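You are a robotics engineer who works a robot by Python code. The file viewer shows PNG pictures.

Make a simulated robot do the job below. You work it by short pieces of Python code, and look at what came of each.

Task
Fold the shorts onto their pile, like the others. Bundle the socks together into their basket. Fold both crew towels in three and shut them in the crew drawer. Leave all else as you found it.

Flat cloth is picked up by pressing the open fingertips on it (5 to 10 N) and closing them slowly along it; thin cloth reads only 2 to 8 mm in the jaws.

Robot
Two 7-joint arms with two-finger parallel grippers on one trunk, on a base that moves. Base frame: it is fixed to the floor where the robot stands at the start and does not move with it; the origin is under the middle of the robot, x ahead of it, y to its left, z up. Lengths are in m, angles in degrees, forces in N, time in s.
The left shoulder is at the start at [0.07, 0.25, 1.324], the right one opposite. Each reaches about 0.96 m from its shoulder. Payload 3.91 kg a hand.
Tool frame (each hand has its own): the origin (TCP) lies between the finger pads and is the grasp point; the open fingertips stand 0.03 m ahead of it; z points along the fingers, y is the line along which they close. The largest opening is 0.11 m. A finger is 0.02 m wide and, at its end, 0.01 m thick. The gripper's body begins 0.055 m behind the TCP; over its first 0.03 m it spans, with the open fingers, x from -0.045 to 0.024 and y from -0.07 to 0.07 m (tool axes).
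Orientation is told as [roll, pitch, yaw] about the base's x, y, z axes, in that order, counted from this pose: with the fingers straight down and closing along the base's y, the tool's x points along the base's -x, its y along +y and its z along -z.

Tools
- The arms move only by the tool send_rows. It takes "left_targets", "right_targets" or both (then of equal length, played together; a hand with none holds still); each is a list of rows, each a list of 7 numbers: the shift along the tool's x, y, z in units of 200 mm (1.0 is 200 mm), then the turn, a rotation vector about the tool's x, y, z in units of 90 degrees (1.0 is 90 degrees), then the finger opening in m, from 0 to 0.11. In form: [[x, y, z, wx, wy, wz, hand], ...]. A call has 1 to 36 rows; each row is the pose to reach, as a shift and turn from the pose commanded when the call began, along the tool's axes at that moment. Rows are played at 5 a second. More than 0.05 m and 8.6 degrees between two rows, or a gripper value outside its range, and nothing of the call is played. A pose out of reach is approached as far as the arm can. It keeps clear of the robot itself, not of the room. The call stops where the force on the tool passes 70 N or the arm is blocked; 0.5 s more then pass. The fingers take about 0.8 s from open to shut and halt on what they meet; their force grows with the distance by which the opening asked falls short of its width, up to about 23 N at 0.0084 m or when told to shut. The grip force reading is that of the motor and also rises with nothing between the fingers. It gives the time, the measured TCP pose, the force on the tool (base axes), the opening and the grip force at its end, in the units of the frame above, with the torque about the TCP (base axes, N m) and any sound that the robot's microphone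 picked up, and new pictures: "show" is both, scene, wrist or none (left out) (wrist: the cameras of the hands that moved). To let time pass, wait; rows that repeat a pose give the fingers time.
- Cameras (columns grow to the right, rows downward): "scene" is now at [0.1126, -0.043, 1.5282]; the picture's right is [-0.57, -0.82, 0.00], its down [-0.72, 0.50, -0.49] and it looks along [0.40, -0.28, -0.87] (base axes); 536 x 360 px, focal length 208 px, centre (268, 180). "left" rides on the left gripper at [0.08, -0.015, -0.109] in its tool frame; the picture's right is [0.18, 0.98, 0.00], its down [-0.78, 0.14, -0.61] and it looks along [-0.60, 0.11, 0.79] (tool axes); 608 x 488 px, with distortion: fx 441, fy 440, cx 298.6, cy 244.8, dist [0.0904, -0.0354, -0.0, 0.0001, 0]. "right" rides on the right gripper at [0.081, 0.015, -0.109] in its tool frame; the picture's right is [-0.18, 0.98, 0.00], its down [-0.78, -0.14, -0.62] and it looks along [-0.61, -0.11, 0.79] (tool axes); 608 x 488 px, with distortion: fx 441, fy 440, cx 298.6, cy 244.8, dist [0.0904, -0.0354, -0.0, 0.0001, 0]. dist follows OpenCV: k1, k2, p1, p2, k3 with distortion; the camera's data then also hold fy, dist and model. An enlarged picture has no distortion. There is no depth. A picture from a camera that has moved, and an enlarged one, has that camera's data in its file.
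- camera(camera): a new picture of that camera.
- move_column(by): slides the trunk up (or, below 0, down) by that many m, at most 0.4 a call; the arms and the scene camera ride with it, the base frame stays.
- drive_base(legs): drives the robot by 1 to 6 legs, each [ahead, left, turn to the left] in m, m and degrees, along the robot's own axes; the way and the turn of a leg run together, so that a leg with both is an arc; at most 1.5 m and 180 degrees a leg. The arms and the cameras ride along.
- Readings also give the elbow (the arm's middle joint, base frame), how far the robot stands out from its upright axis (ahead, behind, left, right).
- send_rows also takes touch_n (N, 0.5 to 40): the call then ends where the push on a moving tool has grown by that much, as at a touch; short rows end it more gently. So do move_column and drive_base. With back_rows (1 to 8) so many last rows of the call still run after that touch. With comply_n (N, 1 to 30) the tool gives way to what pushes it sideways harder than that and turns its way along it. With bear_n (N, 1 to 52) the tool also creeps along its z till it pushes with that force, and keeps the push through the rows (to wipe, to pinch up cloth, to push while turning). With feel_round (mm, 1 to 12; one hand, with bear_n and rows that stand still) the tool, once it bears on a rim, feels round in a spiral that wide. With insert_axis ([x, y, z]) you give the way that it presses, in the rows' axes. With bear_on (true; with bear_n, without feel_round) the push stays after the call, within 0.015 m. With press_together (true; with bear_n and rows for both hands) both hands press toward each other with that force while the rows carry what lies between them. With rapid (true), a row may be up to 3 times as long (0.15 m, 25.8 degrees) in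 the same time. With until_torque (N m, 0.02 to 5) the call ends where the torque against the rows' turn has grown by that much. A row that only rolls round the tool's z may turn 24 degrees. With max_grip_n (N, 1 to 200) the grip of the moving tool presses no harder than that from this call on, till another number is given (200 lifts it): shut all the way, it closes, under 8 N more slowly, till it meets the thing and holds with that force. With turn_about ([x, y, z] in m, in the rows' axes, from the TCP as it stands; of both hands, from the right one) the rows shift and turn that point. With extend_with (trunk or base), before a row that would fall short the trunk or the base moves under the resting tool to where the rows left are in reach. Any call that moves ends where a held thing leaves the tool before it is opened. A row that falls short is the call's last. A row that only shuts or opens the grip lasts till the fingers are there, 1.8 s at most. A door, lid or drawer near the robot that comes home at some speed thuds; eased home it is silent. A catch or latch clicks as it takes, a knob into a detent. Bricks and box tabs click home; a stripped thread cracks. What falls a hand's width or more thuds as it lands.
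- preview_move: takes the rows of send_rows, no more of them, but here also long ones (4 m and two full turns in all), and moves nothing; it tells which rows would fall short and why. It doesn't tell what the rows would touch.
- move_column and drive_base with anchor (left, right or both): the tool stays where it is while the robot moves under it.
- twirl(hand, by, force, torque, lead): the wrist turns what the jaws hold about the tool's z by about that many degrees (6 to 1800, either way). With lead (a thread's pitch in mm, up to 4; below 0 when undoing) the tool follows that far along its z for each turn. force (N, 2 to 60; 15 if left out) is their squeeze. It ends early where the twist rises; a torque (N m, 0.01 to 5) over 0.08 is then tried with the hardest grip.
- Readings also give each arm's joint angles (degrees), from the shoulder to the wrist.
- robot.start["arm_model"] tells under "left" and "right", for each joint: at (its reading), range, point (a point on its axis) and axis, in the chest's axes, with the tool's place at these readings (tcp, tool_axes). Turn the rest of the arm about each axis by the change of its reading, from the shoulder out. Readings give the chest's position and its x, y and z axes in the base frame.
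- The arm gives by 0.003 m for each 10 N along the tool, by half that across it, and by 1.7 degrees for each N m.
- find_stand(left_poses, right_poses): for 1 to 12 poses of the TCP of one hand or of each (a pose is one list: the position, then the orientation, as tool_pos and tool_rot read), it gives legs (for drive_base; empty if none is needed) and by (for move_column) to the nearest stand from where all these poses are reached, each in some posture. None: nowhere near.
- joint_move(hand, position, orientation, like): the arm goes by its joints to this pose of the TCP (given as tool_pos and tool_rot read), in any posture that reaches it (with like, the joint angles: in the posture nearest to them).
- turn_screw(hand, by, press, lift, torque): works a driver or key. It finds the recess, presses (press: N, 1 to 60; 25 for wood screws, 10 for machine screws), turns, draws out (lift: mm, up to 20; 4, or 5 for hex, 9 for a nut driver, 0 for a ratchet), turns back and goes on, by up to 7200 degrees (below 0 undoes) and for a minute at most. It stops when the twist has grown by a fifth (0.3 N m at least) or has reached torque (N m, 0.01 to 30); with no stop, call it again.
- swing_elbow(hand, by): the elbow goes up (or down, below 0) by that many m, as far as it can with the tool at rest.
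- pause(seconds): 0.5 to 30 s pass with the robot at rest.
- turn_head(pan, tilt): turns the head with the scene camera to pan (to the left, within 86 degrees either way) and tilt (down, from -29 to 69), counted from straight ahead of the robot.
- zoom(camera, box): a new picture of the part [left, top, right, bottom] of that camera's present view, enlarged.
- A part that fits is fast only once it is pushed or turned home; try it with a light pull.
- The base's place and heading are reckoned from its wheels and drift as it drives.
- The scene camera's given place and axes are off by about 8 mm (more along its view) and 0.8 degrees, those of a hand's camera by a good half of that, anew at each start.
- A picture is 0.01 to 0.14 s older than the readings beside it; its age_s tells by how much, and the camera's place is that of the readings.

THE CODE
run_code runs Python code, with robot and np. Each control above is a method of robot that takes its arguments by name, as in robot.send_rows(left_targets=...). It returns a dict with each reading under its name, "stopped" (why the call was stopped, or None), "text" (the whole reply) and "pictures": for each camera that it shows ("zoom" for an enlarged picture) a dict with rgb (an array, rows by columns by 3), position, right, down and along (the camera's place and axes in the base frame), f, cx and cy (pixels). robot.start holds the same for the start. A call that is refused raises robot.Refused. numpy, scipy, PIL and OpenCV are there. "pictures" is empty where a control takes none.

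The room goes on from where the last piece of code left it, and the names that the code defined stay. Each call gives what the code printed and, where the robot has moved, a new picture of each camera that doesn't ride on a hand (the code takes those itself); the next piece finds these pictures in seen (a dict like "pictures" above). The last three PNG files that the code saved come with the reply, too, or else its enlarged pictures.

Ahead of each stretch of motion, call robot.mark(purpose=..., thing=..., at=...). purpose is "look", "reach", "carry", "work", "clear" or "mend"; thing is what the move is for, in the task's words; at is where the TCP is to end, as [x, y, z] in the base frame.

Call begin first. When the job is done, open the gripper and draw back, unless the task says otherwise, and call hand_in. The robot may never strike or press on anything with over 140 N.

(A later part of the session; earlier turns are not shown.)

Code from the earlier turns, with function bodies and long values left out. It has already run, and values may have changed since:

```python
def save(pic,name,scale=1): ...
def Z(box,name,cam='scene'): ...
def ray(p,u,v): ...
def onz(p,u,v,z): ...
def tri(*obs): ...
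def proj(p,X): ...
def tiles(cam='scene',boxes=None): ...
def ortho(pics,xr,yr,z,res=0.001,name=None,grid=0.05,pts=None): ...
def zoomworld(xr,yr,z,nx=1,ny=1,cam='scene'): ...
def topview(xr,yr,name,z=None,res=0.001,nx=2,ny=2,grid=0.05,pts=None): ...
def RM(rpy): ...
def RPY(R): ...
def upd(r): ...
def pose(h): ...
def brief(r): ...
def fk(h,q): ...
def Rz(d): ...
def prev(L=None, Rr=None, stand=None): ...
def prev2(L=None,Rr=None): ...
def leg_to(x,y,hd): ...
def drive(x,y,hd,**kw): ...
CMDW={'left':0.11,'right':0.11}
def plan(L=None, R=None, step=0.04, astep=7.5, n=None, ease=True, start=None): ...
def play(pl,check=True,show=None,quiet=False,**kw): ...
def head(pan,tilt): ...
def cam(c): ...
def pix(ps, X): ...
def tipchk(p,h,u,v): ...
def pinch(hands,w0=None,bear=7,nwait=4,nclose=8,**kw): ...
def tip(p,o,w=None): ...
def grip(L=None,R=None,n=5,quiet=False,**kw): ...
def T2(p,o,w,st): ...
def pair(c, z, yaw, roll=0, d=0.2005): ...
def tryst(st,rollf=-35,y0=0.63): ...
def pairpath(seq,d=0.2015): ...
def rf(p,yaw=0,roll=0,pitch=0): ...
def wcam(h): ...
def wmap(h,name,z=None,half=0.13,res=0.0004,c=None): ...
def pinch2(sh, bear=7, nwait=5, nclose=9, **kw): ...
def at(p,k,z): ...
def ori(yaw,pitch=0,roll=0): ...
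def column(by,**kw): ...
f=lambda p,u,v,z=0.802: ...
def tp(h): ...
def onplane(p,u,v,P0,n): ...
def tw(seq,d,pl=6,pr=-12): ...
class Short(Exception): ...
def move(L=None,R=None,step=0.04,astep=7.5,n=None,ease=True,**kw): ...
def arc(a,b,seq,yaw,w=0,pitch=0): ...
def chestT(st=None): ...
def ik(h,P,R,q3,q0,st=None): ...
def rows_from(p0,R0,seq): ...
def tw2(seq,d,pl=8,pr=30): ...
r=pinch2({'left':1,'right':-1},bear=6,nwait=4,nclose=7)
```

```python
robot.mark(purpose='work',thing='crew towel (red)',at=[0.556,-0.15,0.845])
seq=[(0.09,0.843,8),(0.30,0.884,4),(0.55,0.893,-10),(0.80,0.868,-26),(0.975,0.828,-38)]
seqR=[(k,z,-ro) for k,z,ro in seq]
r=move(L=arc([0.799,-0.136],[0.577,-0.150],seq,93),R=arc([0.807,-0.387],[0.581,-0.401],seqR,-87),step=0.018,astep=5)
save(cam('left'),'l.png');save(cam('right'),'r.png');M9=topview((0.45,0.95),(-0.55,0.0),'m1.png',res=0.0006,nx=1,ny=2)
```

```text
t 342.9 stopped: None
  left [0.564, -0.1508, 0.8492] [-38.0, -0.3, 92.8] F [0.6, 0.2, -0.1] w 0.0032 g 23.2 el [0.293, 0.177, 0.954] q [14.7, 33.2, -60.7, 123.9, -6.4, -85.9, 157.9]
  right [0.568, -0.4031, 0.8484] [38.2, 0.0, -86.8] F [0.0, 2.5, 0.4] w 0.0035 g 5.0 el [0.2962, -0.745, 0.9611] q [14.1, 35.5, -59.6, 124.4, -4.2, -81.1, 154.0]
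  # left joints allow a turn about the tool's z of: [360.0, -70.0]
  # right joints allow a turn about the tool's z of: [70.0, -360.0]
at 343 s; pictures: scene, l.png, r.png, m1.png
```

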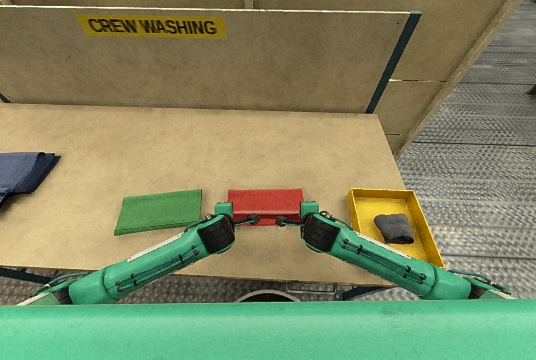

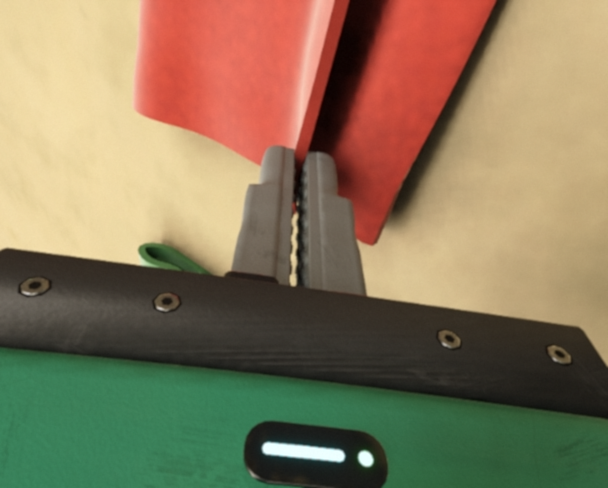

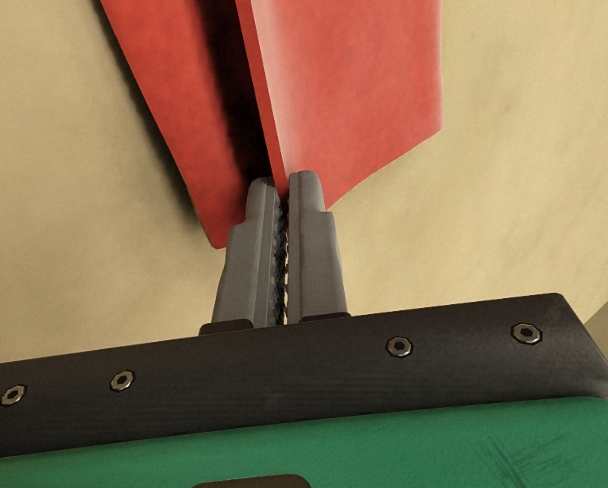

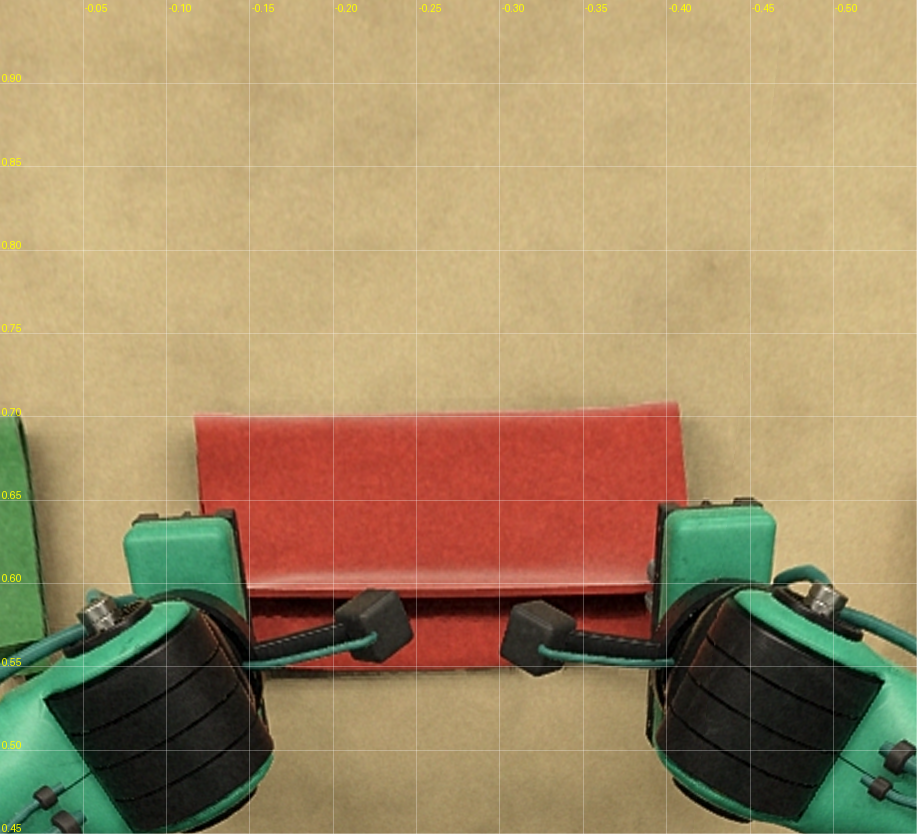

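```python
r=move(L=[tip([0.574,-0.150,0.819],[-42,0,93],0)],R=[tip([0.578,-0.401,0.819],[42,0,-87],0)],step=0.01,astep=4,quiet=True)
robot.mark(purpose='clear',thing='crew towel (red)',at=[0.58,-0.05,0.96])
r=move(L=[tip([0.571,-0.150,0.824],[-42,0,93],0.024),tip([0.547,-0.15,0.849],[-38,0,92],0.03),tip([0.57,-0.09,0.90],[-22,0,90],0.045),tip([0.62,0.0,0.93],[-8,0,90],0.05)],
       R=[tip([0.575,-0.401,0.824],[42,0,-87],0.024),tip([0.551,-0.403,0.849],[40,0,-88],0.03),tip([0.56,-0.44,0.90],[40,0,-90],0.045),tip([0.58,-0.50,0.94],[40,0,-90],0.05)],step=0.022,astep=7)
M9=topview((0.3,0.8),(-0.7,0.35),'m1.png',res=0.0009,nx=1,ny=3)
robot.mark(purpose='look',thing='floor behind',at=[0.58,-0.5,0.96])
r=head(-86,30); save(r['pictures']['scene'],'a.png',2)
```

```text
t 347.1 stopped: None
  left [0.6146, 0.0009, 0.9594] [-8.4, 0.0, 90.1] F [0.2, 0.2, -0.1] w 0.0479 g 0.1 el [0.3369, 0.2521, 1.0331] q [26.2, 45.7, -33.6, 121.8, 49.5, -104.2, 136.3]
  right [0.5606, -0.4999, 0.9639] [39.8, 0.2, -90.3] F [0.1, 1.8, 0.3] w 0.0483 g 0.0 el [0.2662, -0.8129, 1.0098] q [9.5, 47.3, -40.2, 141.6, 8.8, -88.2, 148.8]
  # left joints allow a turn about the tool's z of: [320.0, -40.0]
  # right joints allow a turn about the tool's z of: [80.0, -360.0]
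at 349 s; pictures: scene, m1.png, a.png
```

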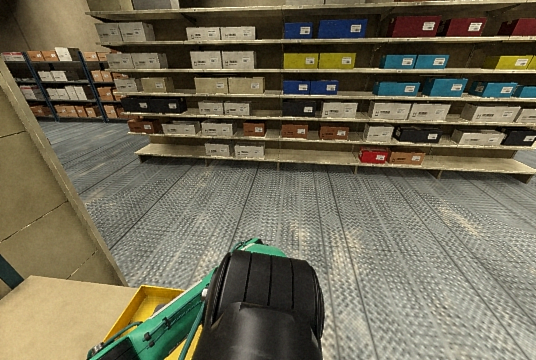

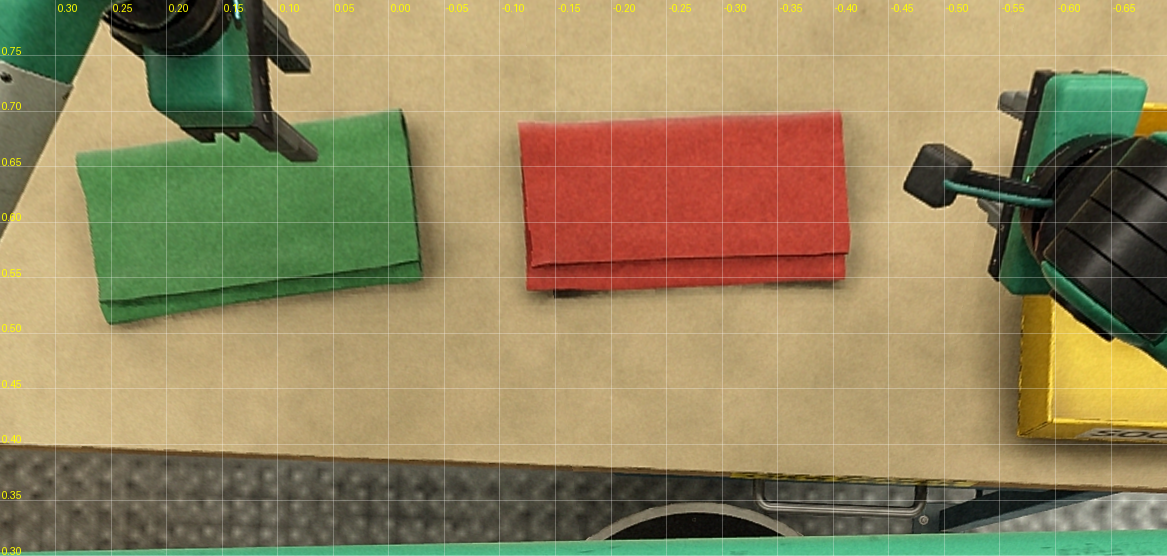

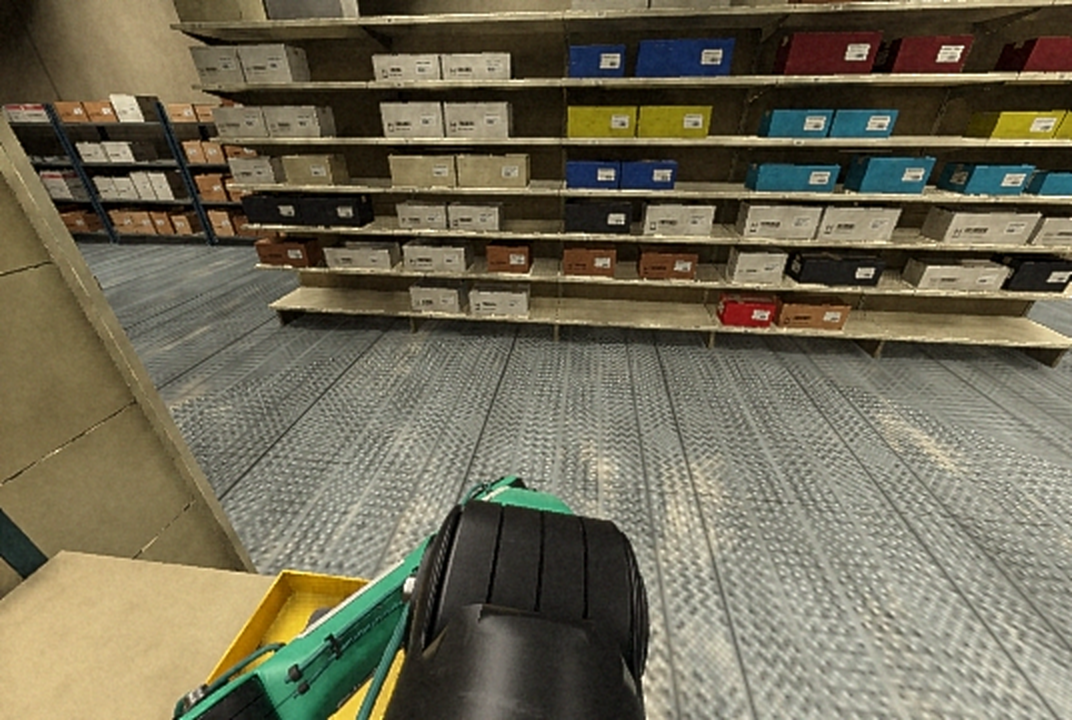

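```python
r=head(0,55)
robot.mark(purpose='reach',thing='crew drawer',at=[0.29,-0.55,0.96])
r=drive(-0.15,-0.33,-1.5); brief(r)
Zd=Z([225,170,385,280],'z1.png'); save(Zd,'z1.png',2); Rd=wcam('right'); save(Rd,'r.png',1.5)
```

```text
base [-0.1669, -0.328, -1.2] [0.53, 0.29, 0.61, 0.62]
t 353.5 stopped: None
  left [0.3247, -0.0639, 0.9602] [-8.5, 0.0, 88.4] F [0.3, 0.2, 0.2] w 0.0479 g 0.0 el [0.0549, 0.1951, 1.033] q [26.1, 45.7, -33.5, 121.9, 49.4, -104.2, 136.4]
  right [0.2561, -0.5627, 0.9641] [40.0, 0.1, -92.0] F [0.3, 1.5, 0.4] w 0.0483 g 0.1 el [-0.0468, -0.867, 1.0091] q [9.4, 47.3, -40.3, 141.6, 8.5, -88.2, 148.8]
at 354 s; pictures: scene, z1.png, r.png
```

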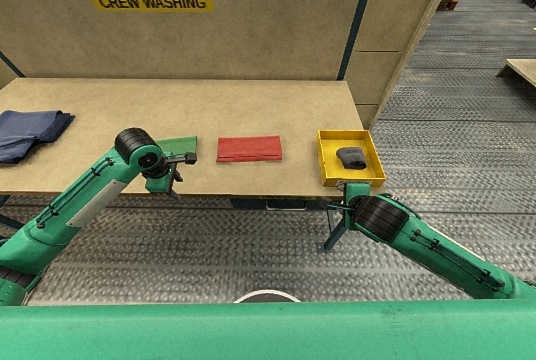

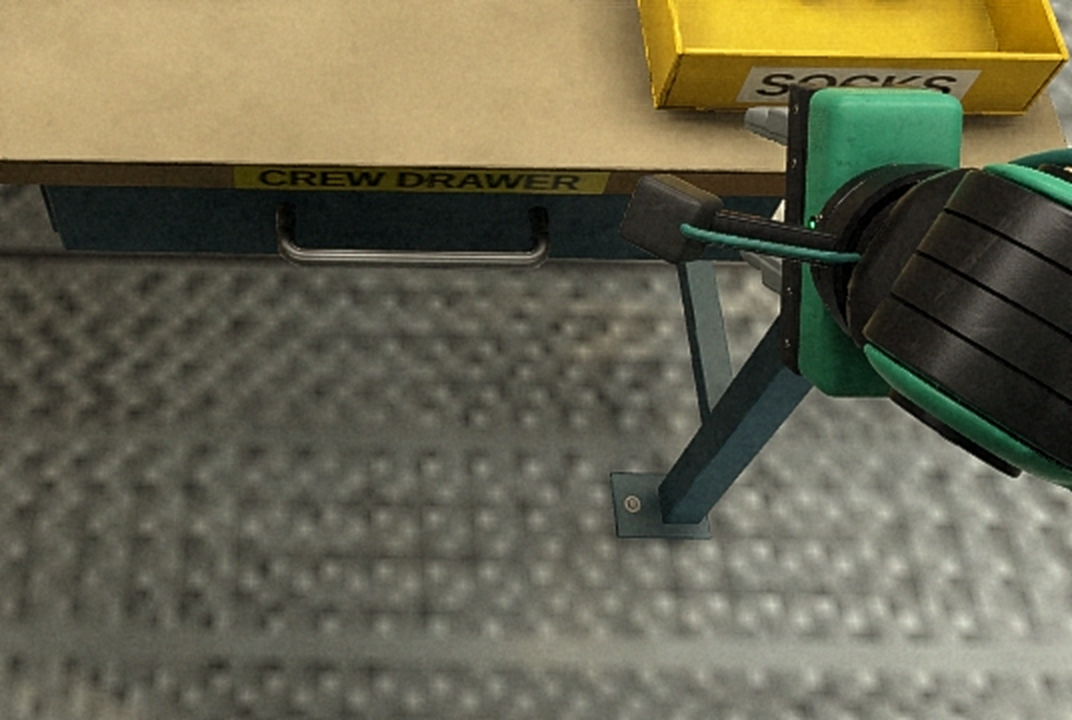

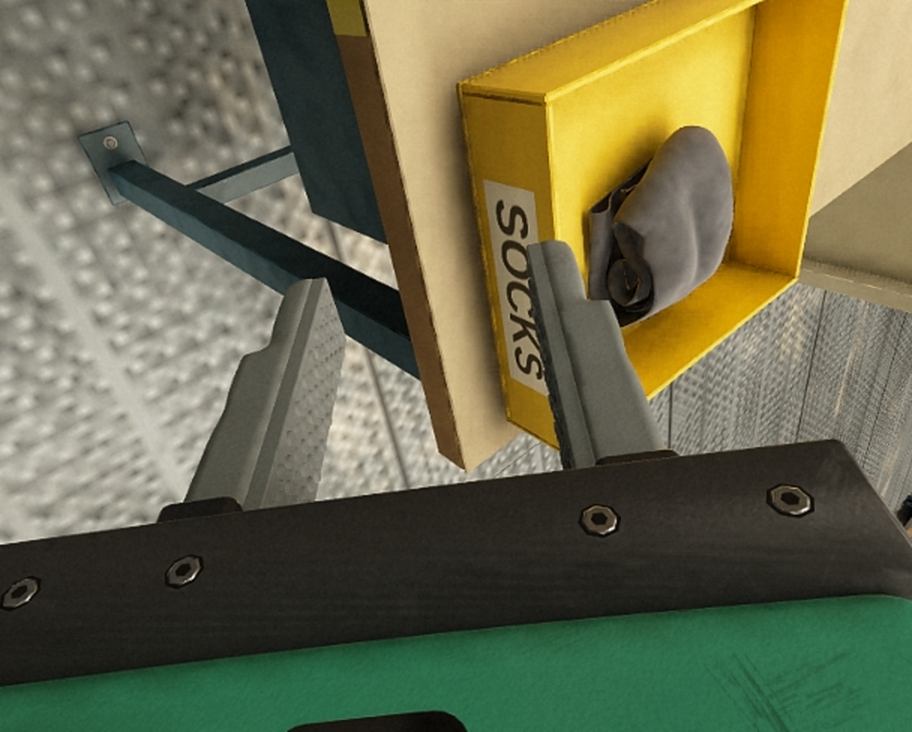

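```python
H=tri(pix(M9,[0.3425,-0.406,0.8]),(Zd,413/2,259/2)); print(H)
print('edge',onz(Zd,5/2,160/2,0.8),onz(Zd,780/2,173/2,0.8))
oH=[70,0,-91.5]; zH=RM(oH)[:,2]; print(zH)
h0=np.array([H[0][0],H[0][1]-0.01,0.715])
for x in (0.25,0.15,0.08,0.04): print(x,prev2(None,[(h0-0.1*zH,oH,0.05,None),(h0,oH,0.05,None),([x,h0[1],h0[2]],oH,0,None)])[:170])
```

```text
(array([ 0.35017623, -0.41682427,  0.7303717 ]), [0.002, 0.002])
edge [ 0.38512548 -0.16942266  0.8       ] [ 0.36595158 -0.62816897  0.8       ]
[ 0.93937061 -0.02459829 -0.34202014]
0.25 right hand would fall short: row 3 (row 3: joint 7 at its end (1 is at the shoulder); short by 0.033 m and 0.0 degrees; another posture of the arm reaches the last pose; 
0.15 right hand would fall short: row 3 (row 3: joint 7 at its end (1 is at the shoulder); short by 0.133 m and 0.0 degrees; another posture of the arm reaches the last pose; 
0.08 right hand would fall short: row 3 (row 3: joint 7 at its end (1 is at the shoulder); short by 0.203 m and 0.0 degrees; another posture of the arm reaches the last pose; 
0.04 right hand would fall short: row 3 (row 3: joint 7 at its end (1 is at the shoulder); short by 0.244 m and 0.0 degrees; another posture of the arm reaches the last pose;
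at 354 s; pictures: scene
```

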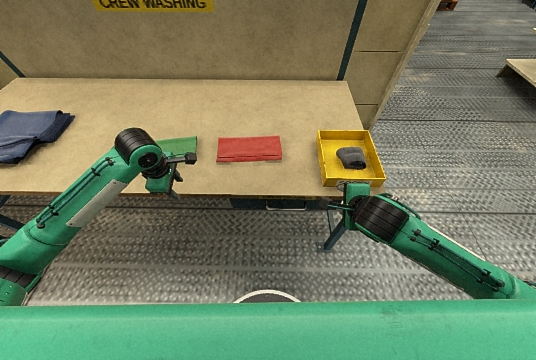

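```python
h0=np.array([0.348,-0.425,0.722])
for oH in([55,0,-91.5],[62,0,-91.5],[85,0,-91.5],[70,15,-91.5],[-70,0,88.5],[-60,0,88.5]):
    zH=RM(oH)[:,2]; mid=[([0.24,-0.5,0.88],[0,-50,0],0.05,None)] if oH[2]>0 else []
    print(oH,prev2(None,mid+[(h0-0.08*zH,oH,0.05,None),(h0,oH,0.05,None)]+[([x,h0[1],h0[2]],oH,0,None) for x in(0.25,0.15,0.08,0.04)])[:170])
```

```text
[55, 0, -91.5] every row is in reach
[62, 0, -91.5] right hand would fall short: row 5, 6 (row 5: joint 7 at its end (1 is at the shoulder); short by 0.036 m and 0.0 degrees; another posture of the arm reaches the last pos
[85, 0, -91.5] right hand would fall short: row 1, 2, 3, 4, 5, 6 (row 1: joint 7 at its end (1 is at the shoulder); short by 0.057 m and 10.0 degrees; another posture of the arm reaches
[70, 15, -91.5] right hand would fall short: row 3, 4, 5, 6 (row 3: the arm would meet the robot's body; short by 0.06 m and 0.0 degrees; another posture of the arm reaches the last pose
[-70, 0, 88.5] every row is in reach
[-60, 0, 88.5] every row is in reach
at 354 s; pictures: scene
```

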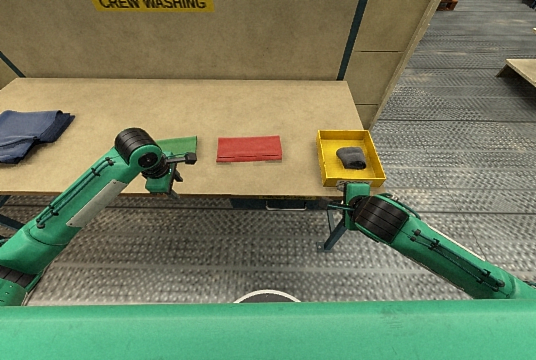

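```python
oH=[55,0,-91.5]; zH=RM(oH)[:,2]
robot.mark(purpose='reach',thing='crew drawer',at=[0.338,-0.425,0.729])
r=move(R=[([0.25,-0.49,0.86],[48,0,-91.5],0.04),(h0-0.10*zH,oH,0.036)],step=0.03,quiet=True)
Ha=wcam('right'); save(Ha,'a.png',1.5)
r=move(R=[(h0-0.065*zH,oH,0.036)],step=0.02)
Hb=wcam('right'); save(Hb,'r.png',1.5); Zd2=Z([225,170,385,280],'z1.png'); save(Zd2,'z1.png',2)
```

```text
t 358.0 stopped: None
  left [0.3257, -0.0631, 0.9597] [-8.4, 0.1, 88.4] F [0.2, 0.3, 0.3] w 0.0479 g 0.0 el [0.0559, 0.195, 1.033] q [26.2, 45.6, -33.5, 121.8, 49.4, -104.2, 136.3]
  right [0.2955, -0.4244, 0.76] [54.9, -0.2, -91.6] F [-0.2, 2.1, 0.3] w 0.036 g 0.1 el [-0.1288, -0.676, 0.8959] q [-5.8, 15.8, -43.6, 104.3, -38.8, -54.5, 151.4]
  # right joints allow a turn about the tool's z of: [50.0, -360.0]
at 358 s; pictures: scene, a.png, r.png, z1.png
```

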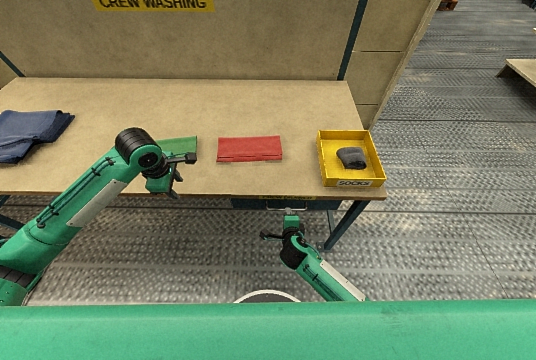

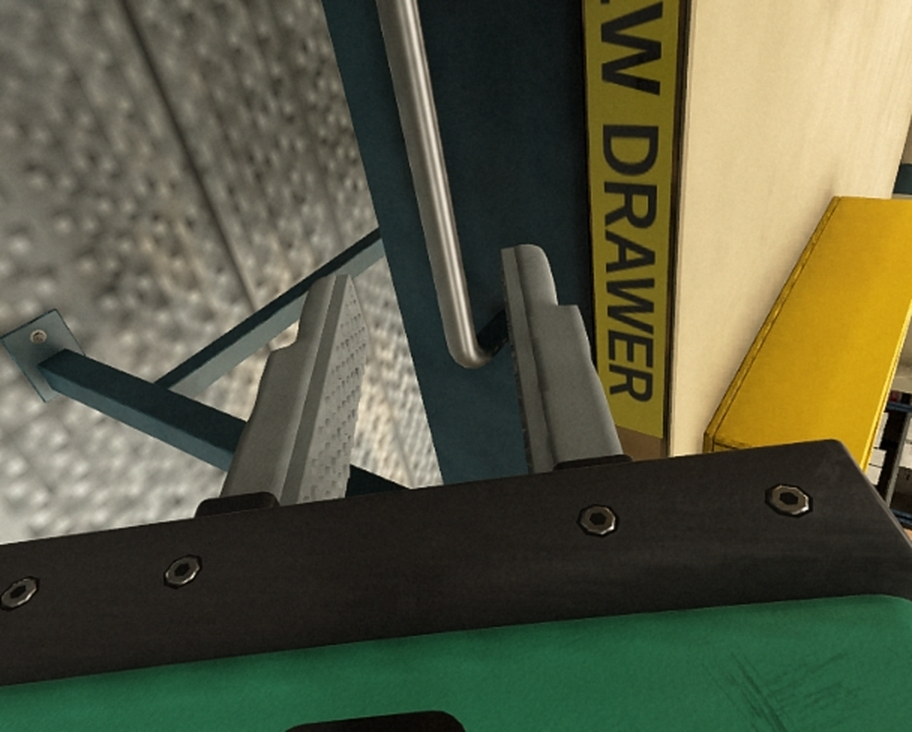

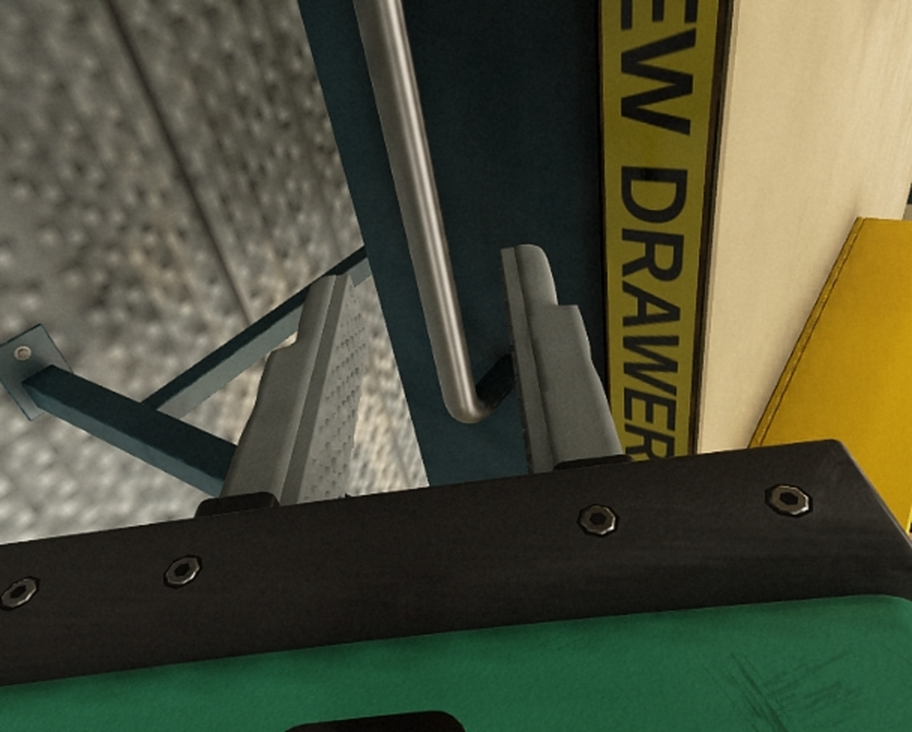

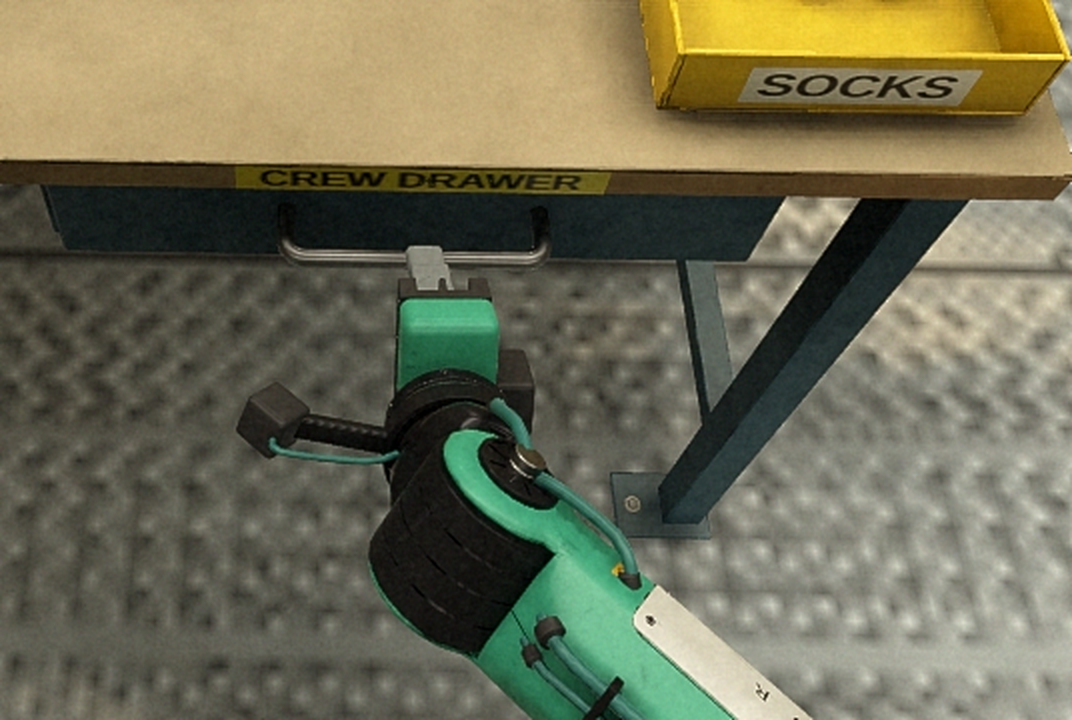

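```python
Hc=tri((Ha,470/1.5,355/1.5),(Hb,467/1.5,408/1.5)); print('bend',Hc)
print('bend w/ scene',tri((Hb,467/1.5,408/1.5),(Zd2,540/2,258/2)))
print('label end',tri((Ha,604/1.5,122/1.5),(Hb,621/1.5,168/1.5)))
print('basket corner',tri((Ha,836/1.5,198/1.5),(Hb,860/1.5,218/1.5)))
P,R,w=pose('right')
for y in(-0.425,):
    for p,(u,v) in((Hb,(420,200)),(Hb,(445,300))):
        o,d=ray(p,u/1.5,v/1.5)
        for x in(0.345,0.35,0.355):
            q=o+d*(x-o[0])/d[0]; print(x,q.round(4),(R.T@(q-P)).round(4))
```

```text
bend (array([ 0.35317805, -0.5068405 ,  0.71414211]), [0.0002, 0.0002])
bend w/ scene (array([ 0.34937832, -0.49656806,  0.72159899]), [0.0038, 0.0038])
label end (array([ 0.36060293, -0.40823771,  0.77558891]), [0.0002, 0.0002])
basket corner (array([ 0.67643361, -0.59101522,  0.79305141]), [0.0004, 0.0004])
0.345 [ 0.345  -0.4148  0.7226] [ 0.0112 -0.0022  0.0617]
0.35 [ 0.35   -0.4178  0.718 ] [ 0.0082 -0.0031  0.0685]
0.355 [ 0.355  -0.4209  0.7135] [ 0.0053 -0.0039  0.0753]
0.345 [ 0.345  -0.4488  0.7231] [-0.0229 -0.0014  0.0623]
0.35 [ 0.35   -0.4532  0.7186] [-0.0271 -0.0022  0.0691]
0.355 [ 0.355  -0.4576  0.714 ] [-0.0313 -0.003   0.0759]
at 358 s; pictures: none, as the robot has not moved
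```

```python
r=move(R=[(P+R@np.array([0,-0.0035,0.062]),oH,0.036)],step=0.012,touch_n=6)
if r['stopped']: raise Short()
r=upd(robot.send_rows(right_targets=[[0,0,0,0,0,0,0.0]])); CMDW['right']=0; brief(r)
Hclosed=pose('right')[0].copy()
dd=np.array([-0.9994,0.035,0])
robot.mark(purpose='work',thing='crew drawer',at=[float(x) for x in Hclosed+dd*0.28])
r=move(R=[(Hclosed+dd*0.06,pose('right')[1],0)],step=0.01,comply_n=8)
save(cam('right'),'r.png');Zd2=Z([205,170,385,300],'z1.png'); save(Zd2,'z1.png',2)
```

```text
t 361.0 stopped: None
  left [0.3257, -0.063, 0.9597] [-8.4, 0.1, 88.4] F [0.2, 0.4, 0.3] w 0.0479 g 0.0 el [0.0559, 0.195, 1.033] q [26.2, 45.7, -33.5, 121.8, 49.4, -104.1, 136.3]
  right [0.3438, -0.4258, 0.7209] [55.3, 0.3, -91.1] F [-0.2, 2.0, 0.3] w 0.036 g 0.0 el [-0.1038, -0.6469, 0.8891] q [-2.3, 11.5, -39.2, 93.0, -38.7, -45.8, 150.9]
  # right joints allow a turn about the tool's z of: [50.0, -360.0]
t 361.5 stopped: None
  left [0.3257, -0.063, 0.9598] [-8.5, 0.1, 88.4] F [0.1, 0.4, 0.4] w 0.0479 g 0.0 el [0.0559, 0.195, 1.033] q [26.2, 45.7, -33.5, 121.8, 49.4, -104.1, 136.3]
  right [0.3449, -0.4253, 0.7227] [55.4, 0.2, -91.1] F [1.6, 1.5, 3.7] w 0.0115 g 23.1 el [-0.1029, -0.6471, 0.8889] q [-2.2, 11.4, -39.2, 93.1, -38.7, -45.9, 150.8]
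  # right joints allow a turn about the tool's z of: [50.0, -360.0]
t 363.5 stopped: None
  left [0.3259, -0.0627, 0.9595] [-8.4, 0.1, 88.5] F [0.0, 0.6, 0.1] w 0.0479 g 0.1 el [0.055, 0.195, 1.0331] q [26.1, 45.7, -33.5, 121.9, 49.4, -104.2, 136.4]
  right [0.2879, -0.422, 0.7226] [55.5, 0.3, -91.0] F [8.9, 6.0, 0.2] w 0.0119 g 23.2 el [-0.157, -0.6482, 0.893] q [-10.0, 11.8, -38.8, 98.7, -44.4, -45.8, 152.2]
  # right joints allow a turn about the tool's z of: [50.0, -360.0]
at 363 s; pictures: scene, r.png, z1.png
```

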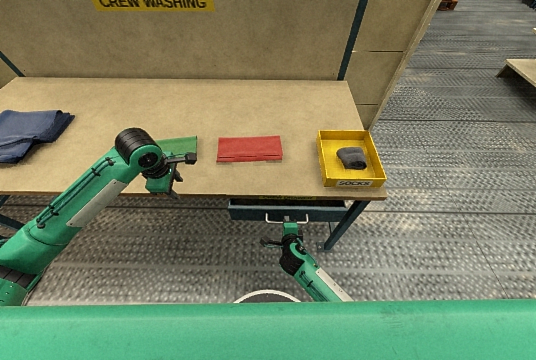

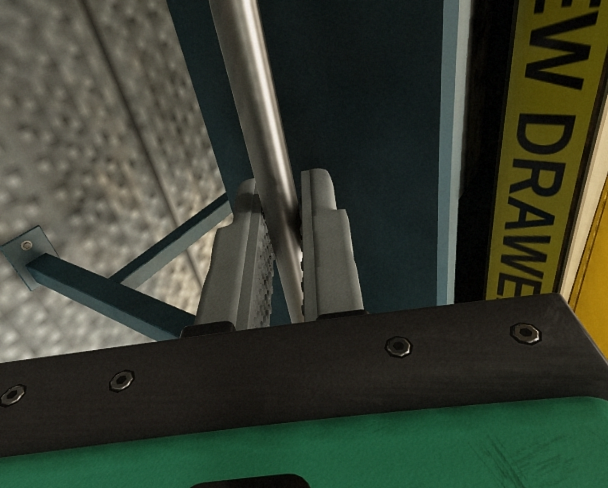

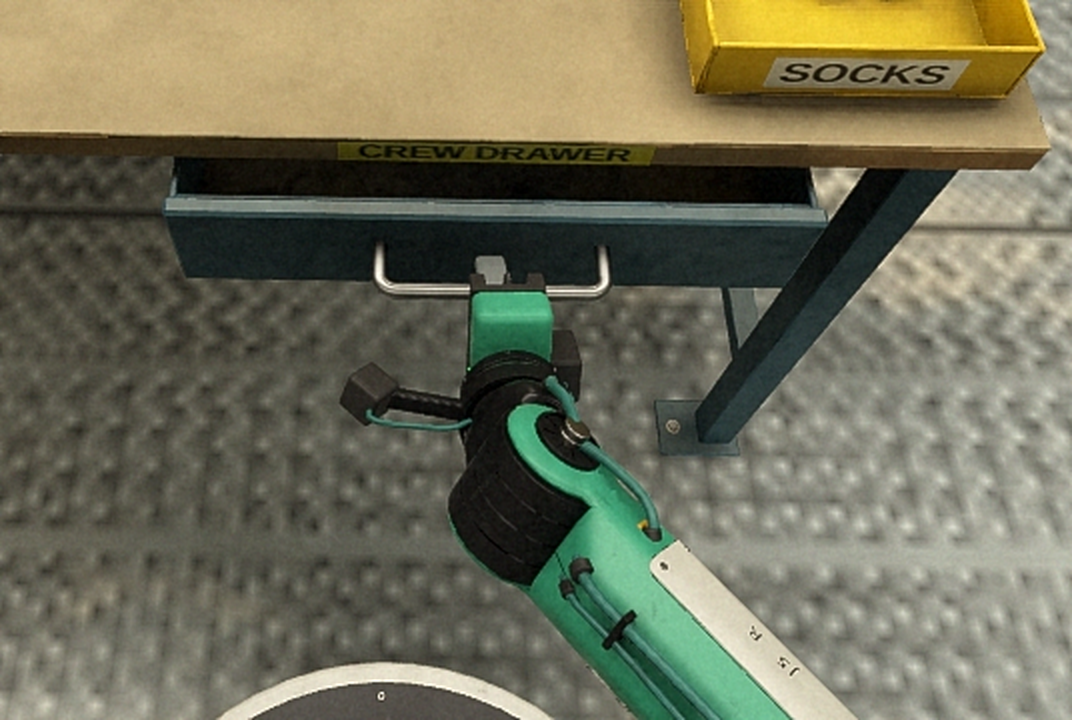

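```python
dd=np.array([-0.9985,0.055,0]); P1=pose('right')[0]
r=move(R=[(P1+dd*0.235,pose('right')[1],0)],step=0.012,comply_n=6,touch_n=14)
Hopen=pose('right')[0].copy(); print(Hopen-Hclosed)
Zd2=Z([195,170,385,305],'z1.png'); save(Zd2,'z1.png',2)
```

```text
t 373.4 stopped: None
  left [0.326, -0.0628, 0.9596] [-8.4, 0.1, 88.4] F [-0.2, 0.4, 0.2] w 0.0479 g 0.0 el [0.0559, 0.1948, 1.0331] q [26.2, 45.6, -33.6, 121.7, 49.4, -104.1, 136.3]
  right [0.0544, -0.4086, 0.723] [55.4, 0.2, -91.1] F [9.8, 3.8, 0.2] w 0.0119 g 23.1 el [-0.3432, -0.6521, 0.972] q [-39.7, 12.9, -41.0, 108.2, -77.7, -42.9, 172.0]
  # right joints allow a turn about the tool's z of: [0.0, -360.0]
[-0.2905  0.0167  0.0003]
at 373 s; pictures: scene, z1.png
```

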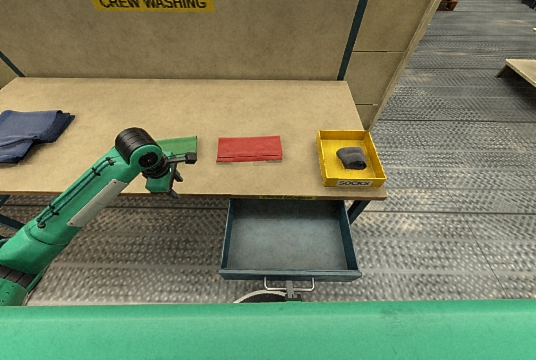

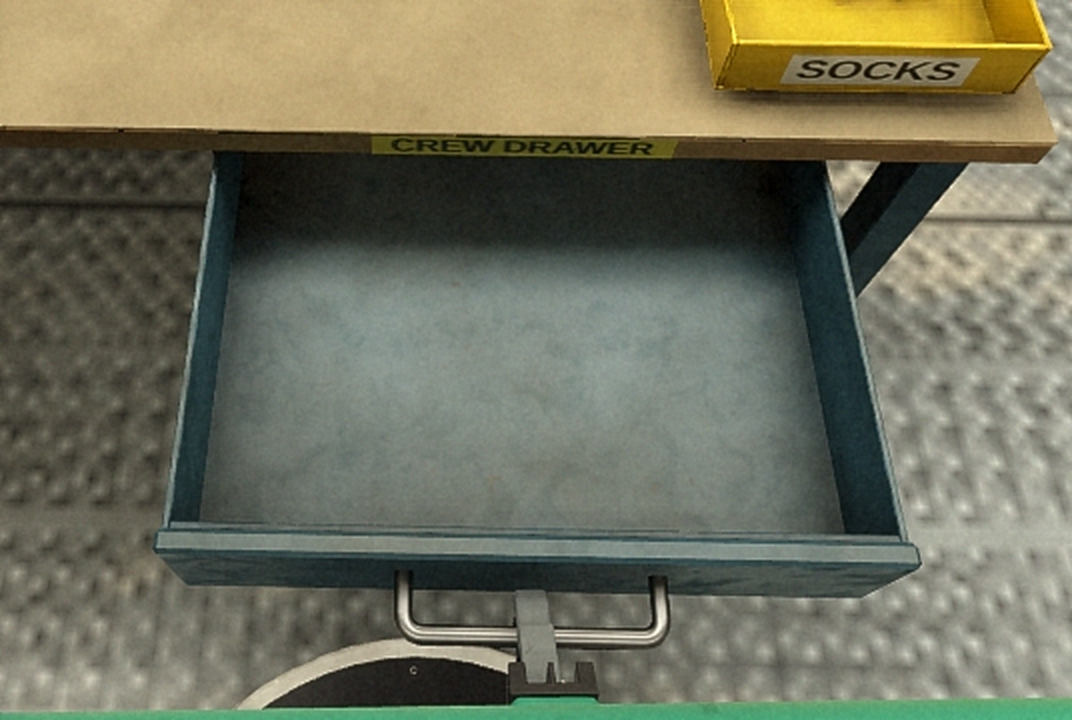

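```python
g=lambda u,v,z:onz(Zd2,u/2,v/2,z).round(3)
for z in(0.75,0.76): print('rim',z,g(170,525,z),g(900,537,z),g(220,153,z),g(828,165,z),'front outer',g(156,548,z),g(918,563,z))
for z in(0.645,0.66,0.675): print('floor',z,g(203,520,z),g(843,533,z),g(243,153,z),g(790,160,z))
print('bar',g(535,634,0.715),'front bottom',g(187,585,0.66),g(866,596,0.66),'table edge',g(530,133,0.8))
Mt=topview((0.4,0.8),(-0.55,0.0),'m1.png',res=0.0006,nx=1,ny=1,z=0.808)
```

```text
rim 0.75 [ 0.125 -0.177  0.75 ] [ 0.108 -0.637  0.75 ] [ 0.395 -0.187  0.75 ] [ 0.374 -0.654  0.75 ] front outer [ 0.112 -0.17   0.75 ] [ 0.092 -0.644  0.75 ]
rim 0.76 [ 0.123 -0.179  0.76 ] [ 0.106 -0.633  0.76 ] [ 0.389 -0.189  0.76 ] [ 0.368 -0.65   0.76 ] front outer [ 0.11  -0.172  0.76 ] [ 0.091 -0.64   0.76 ]
floor 0.645 [ 0.15  -0.179  0.645] [ 0.131 -0.64   0.645] [ 0.455 -0.187  0.645] [ 0.437 -0.667  0.645]
floor 0.66 [ 0.147 -0.182  0.66 ] [ 0.128 -0.634  0.66 ] [ 0.446 -0.19   0.66 ] [ 0.429 -0.662  0.66 ]
floor 0.675 [ 0.144 -0.185  0.675] [ 0.126 -0.629  0.675] [ 0.438 -0.192  0.675] [ 0.421 -0.656  0.675]
bar [ 0.063 -0.406  0.715] front bottom [ 0.105 -0.175  0.66 ] [ 0.088 -0.64   0.66 ] table edge [ 0.378 -0.421  0.8  ]
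at 373 s; pictures: m1.png
```

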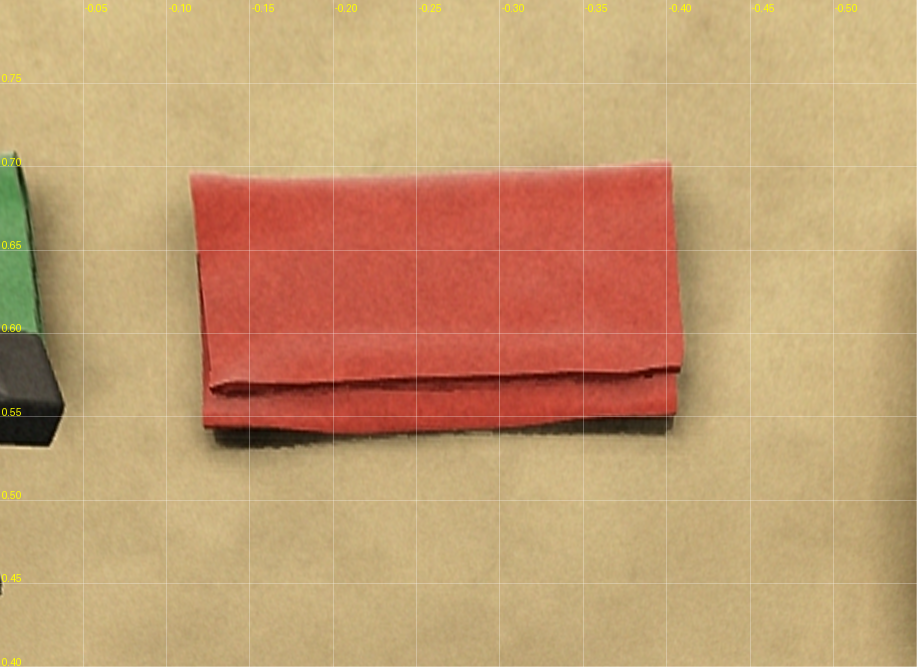

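```python
P,R,w=pose('right')
robot.mark(purpose='clear',thing='crew drawer',at=[0.10,-0.42,0.88])
r=move(R=[(P+[0.001,0,0],R,0.036)],n=1,quiet=True)
r=move(R=[(P-0.034*R[:,2]+[0,-0.005,0.004],[50,0,-90],0.04),(P+[-0.015,-0.02,0.095],[42,0,-89],0.045),([0.16,-0.43,0.89],[32,0,-88],0.055)],step=0.022,quiet=True)
robot.mark(purpose='reach',thing='crew towel (red)',at=[0.563,-0.154,0.885])
r=move(L=[tip([0.45,-0.11,0.91],[-7,0,91],0.058),tip([0.563,-0.154,0.855],[-5,0,92],0.058)],R=[tip([0.40,-0.41,0.895],[16,0,-88],0.058),tip([0.570,-0.397,0.855],[5,0,-88],0.058)],step=0.035)
a=wmap('left','l.png',half=0.1,res=0.0003,z=0.808);b=wmap('right','r.png',half=0.1,res=0.0003,z=0.808)
```

```text
t 382.0 stopped: None
  left [0.5613, -0.1548, 0.8841] [-5.1, 0.0, 91.9] F [-0.1, 0.3, -0.1] w 0.0588 g 0.1 el [0.2141, 0.019, 1.0451] q [49.7, 17.2, -43.9, 65.8, 39.4, -92.7, 122.0]
  right [0.5674, -0.3967, 0.8837] [4.9, -0.1, -88.1] F [0.1, 0.3, 0.2] w 0.0577 g 0.0 el [0.1948, -0.5041, 1.027] q [46.1, -11.3, -13.8, 53.7, 1.0, -95.9, 104.8]
  # left joints allow a turn about the tool's z of: [300.0, -80.0]
  # right joints allow a turn about the tool's z of: [60.0, -300.0]
at 382 s; pictures: scene, l.png, r.png
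```

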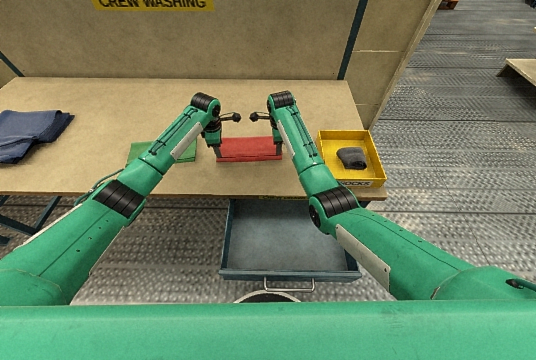

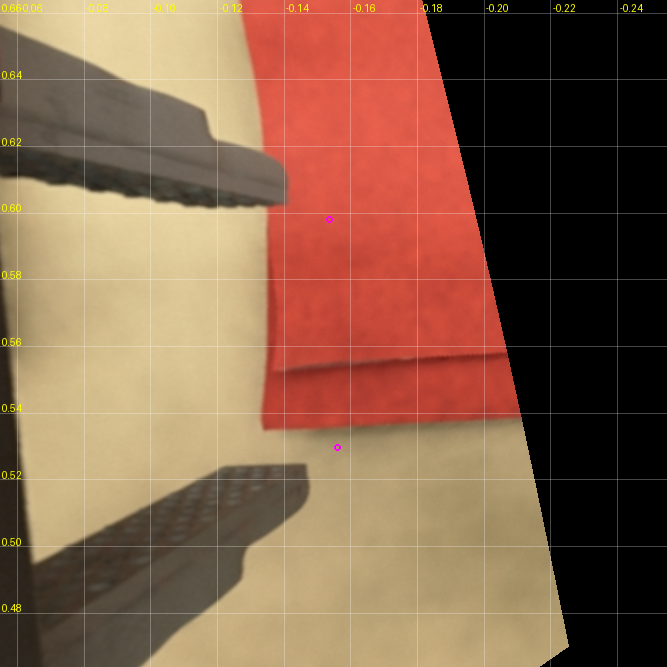

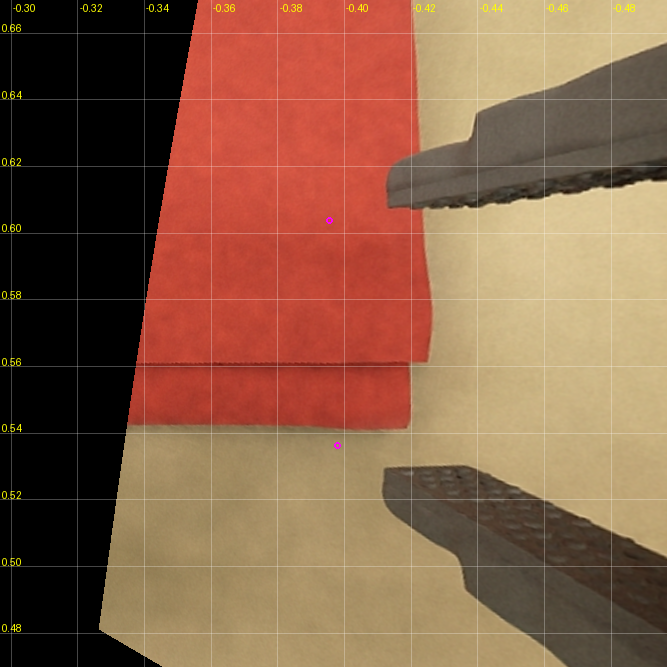

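```python
r=move(L=[tip([0.555,-0.154,0.811],[-5,0,92],0.052)],R=[tip([0.561,-0.398,0.811],[5,0,-88],0.052)],step=0.014,quiet=True)
r=pinch2({'left':-1,'right':1},bear=7,nwait=5,nclose=9)
save(cam('left'),'l.png',1.5);save(cam('right'),'r.png',1.5);z=Z([200,110,300,180],'z1.png'); save(z,'z1.png',2)
```

```text
t 388.1 stopped: None
  left [0.5761, -0.1548, 0.8386] [-4.9, 0.3, 92.0] F [0.1, 0.4, 7.9] w 0.008 g 18.8 el [0.2191, -0.0021, 1.044] q [50.2, 14.2, -45.0, 55.5, 38.7, -85.6, 118.4]
  right [0.5827, -0.396, 0.839] [5.4, 0.3, -87.9] F [1.0, 0.5, 8.7] w 0.008 g 22.3 el [0.206, -0.4999, 1.0409] q [48.7, -11.8, -12.9, 41.8, 1.0, -86.1, 104.2]
  # left joints allow a turn about the tool's z of: [300.0, -80.0]
  # right joints allow a turn about the tool's z of: [70.0, -290.0]
at 388 s; pictures: scene, l.png, r.png, z1.png
```

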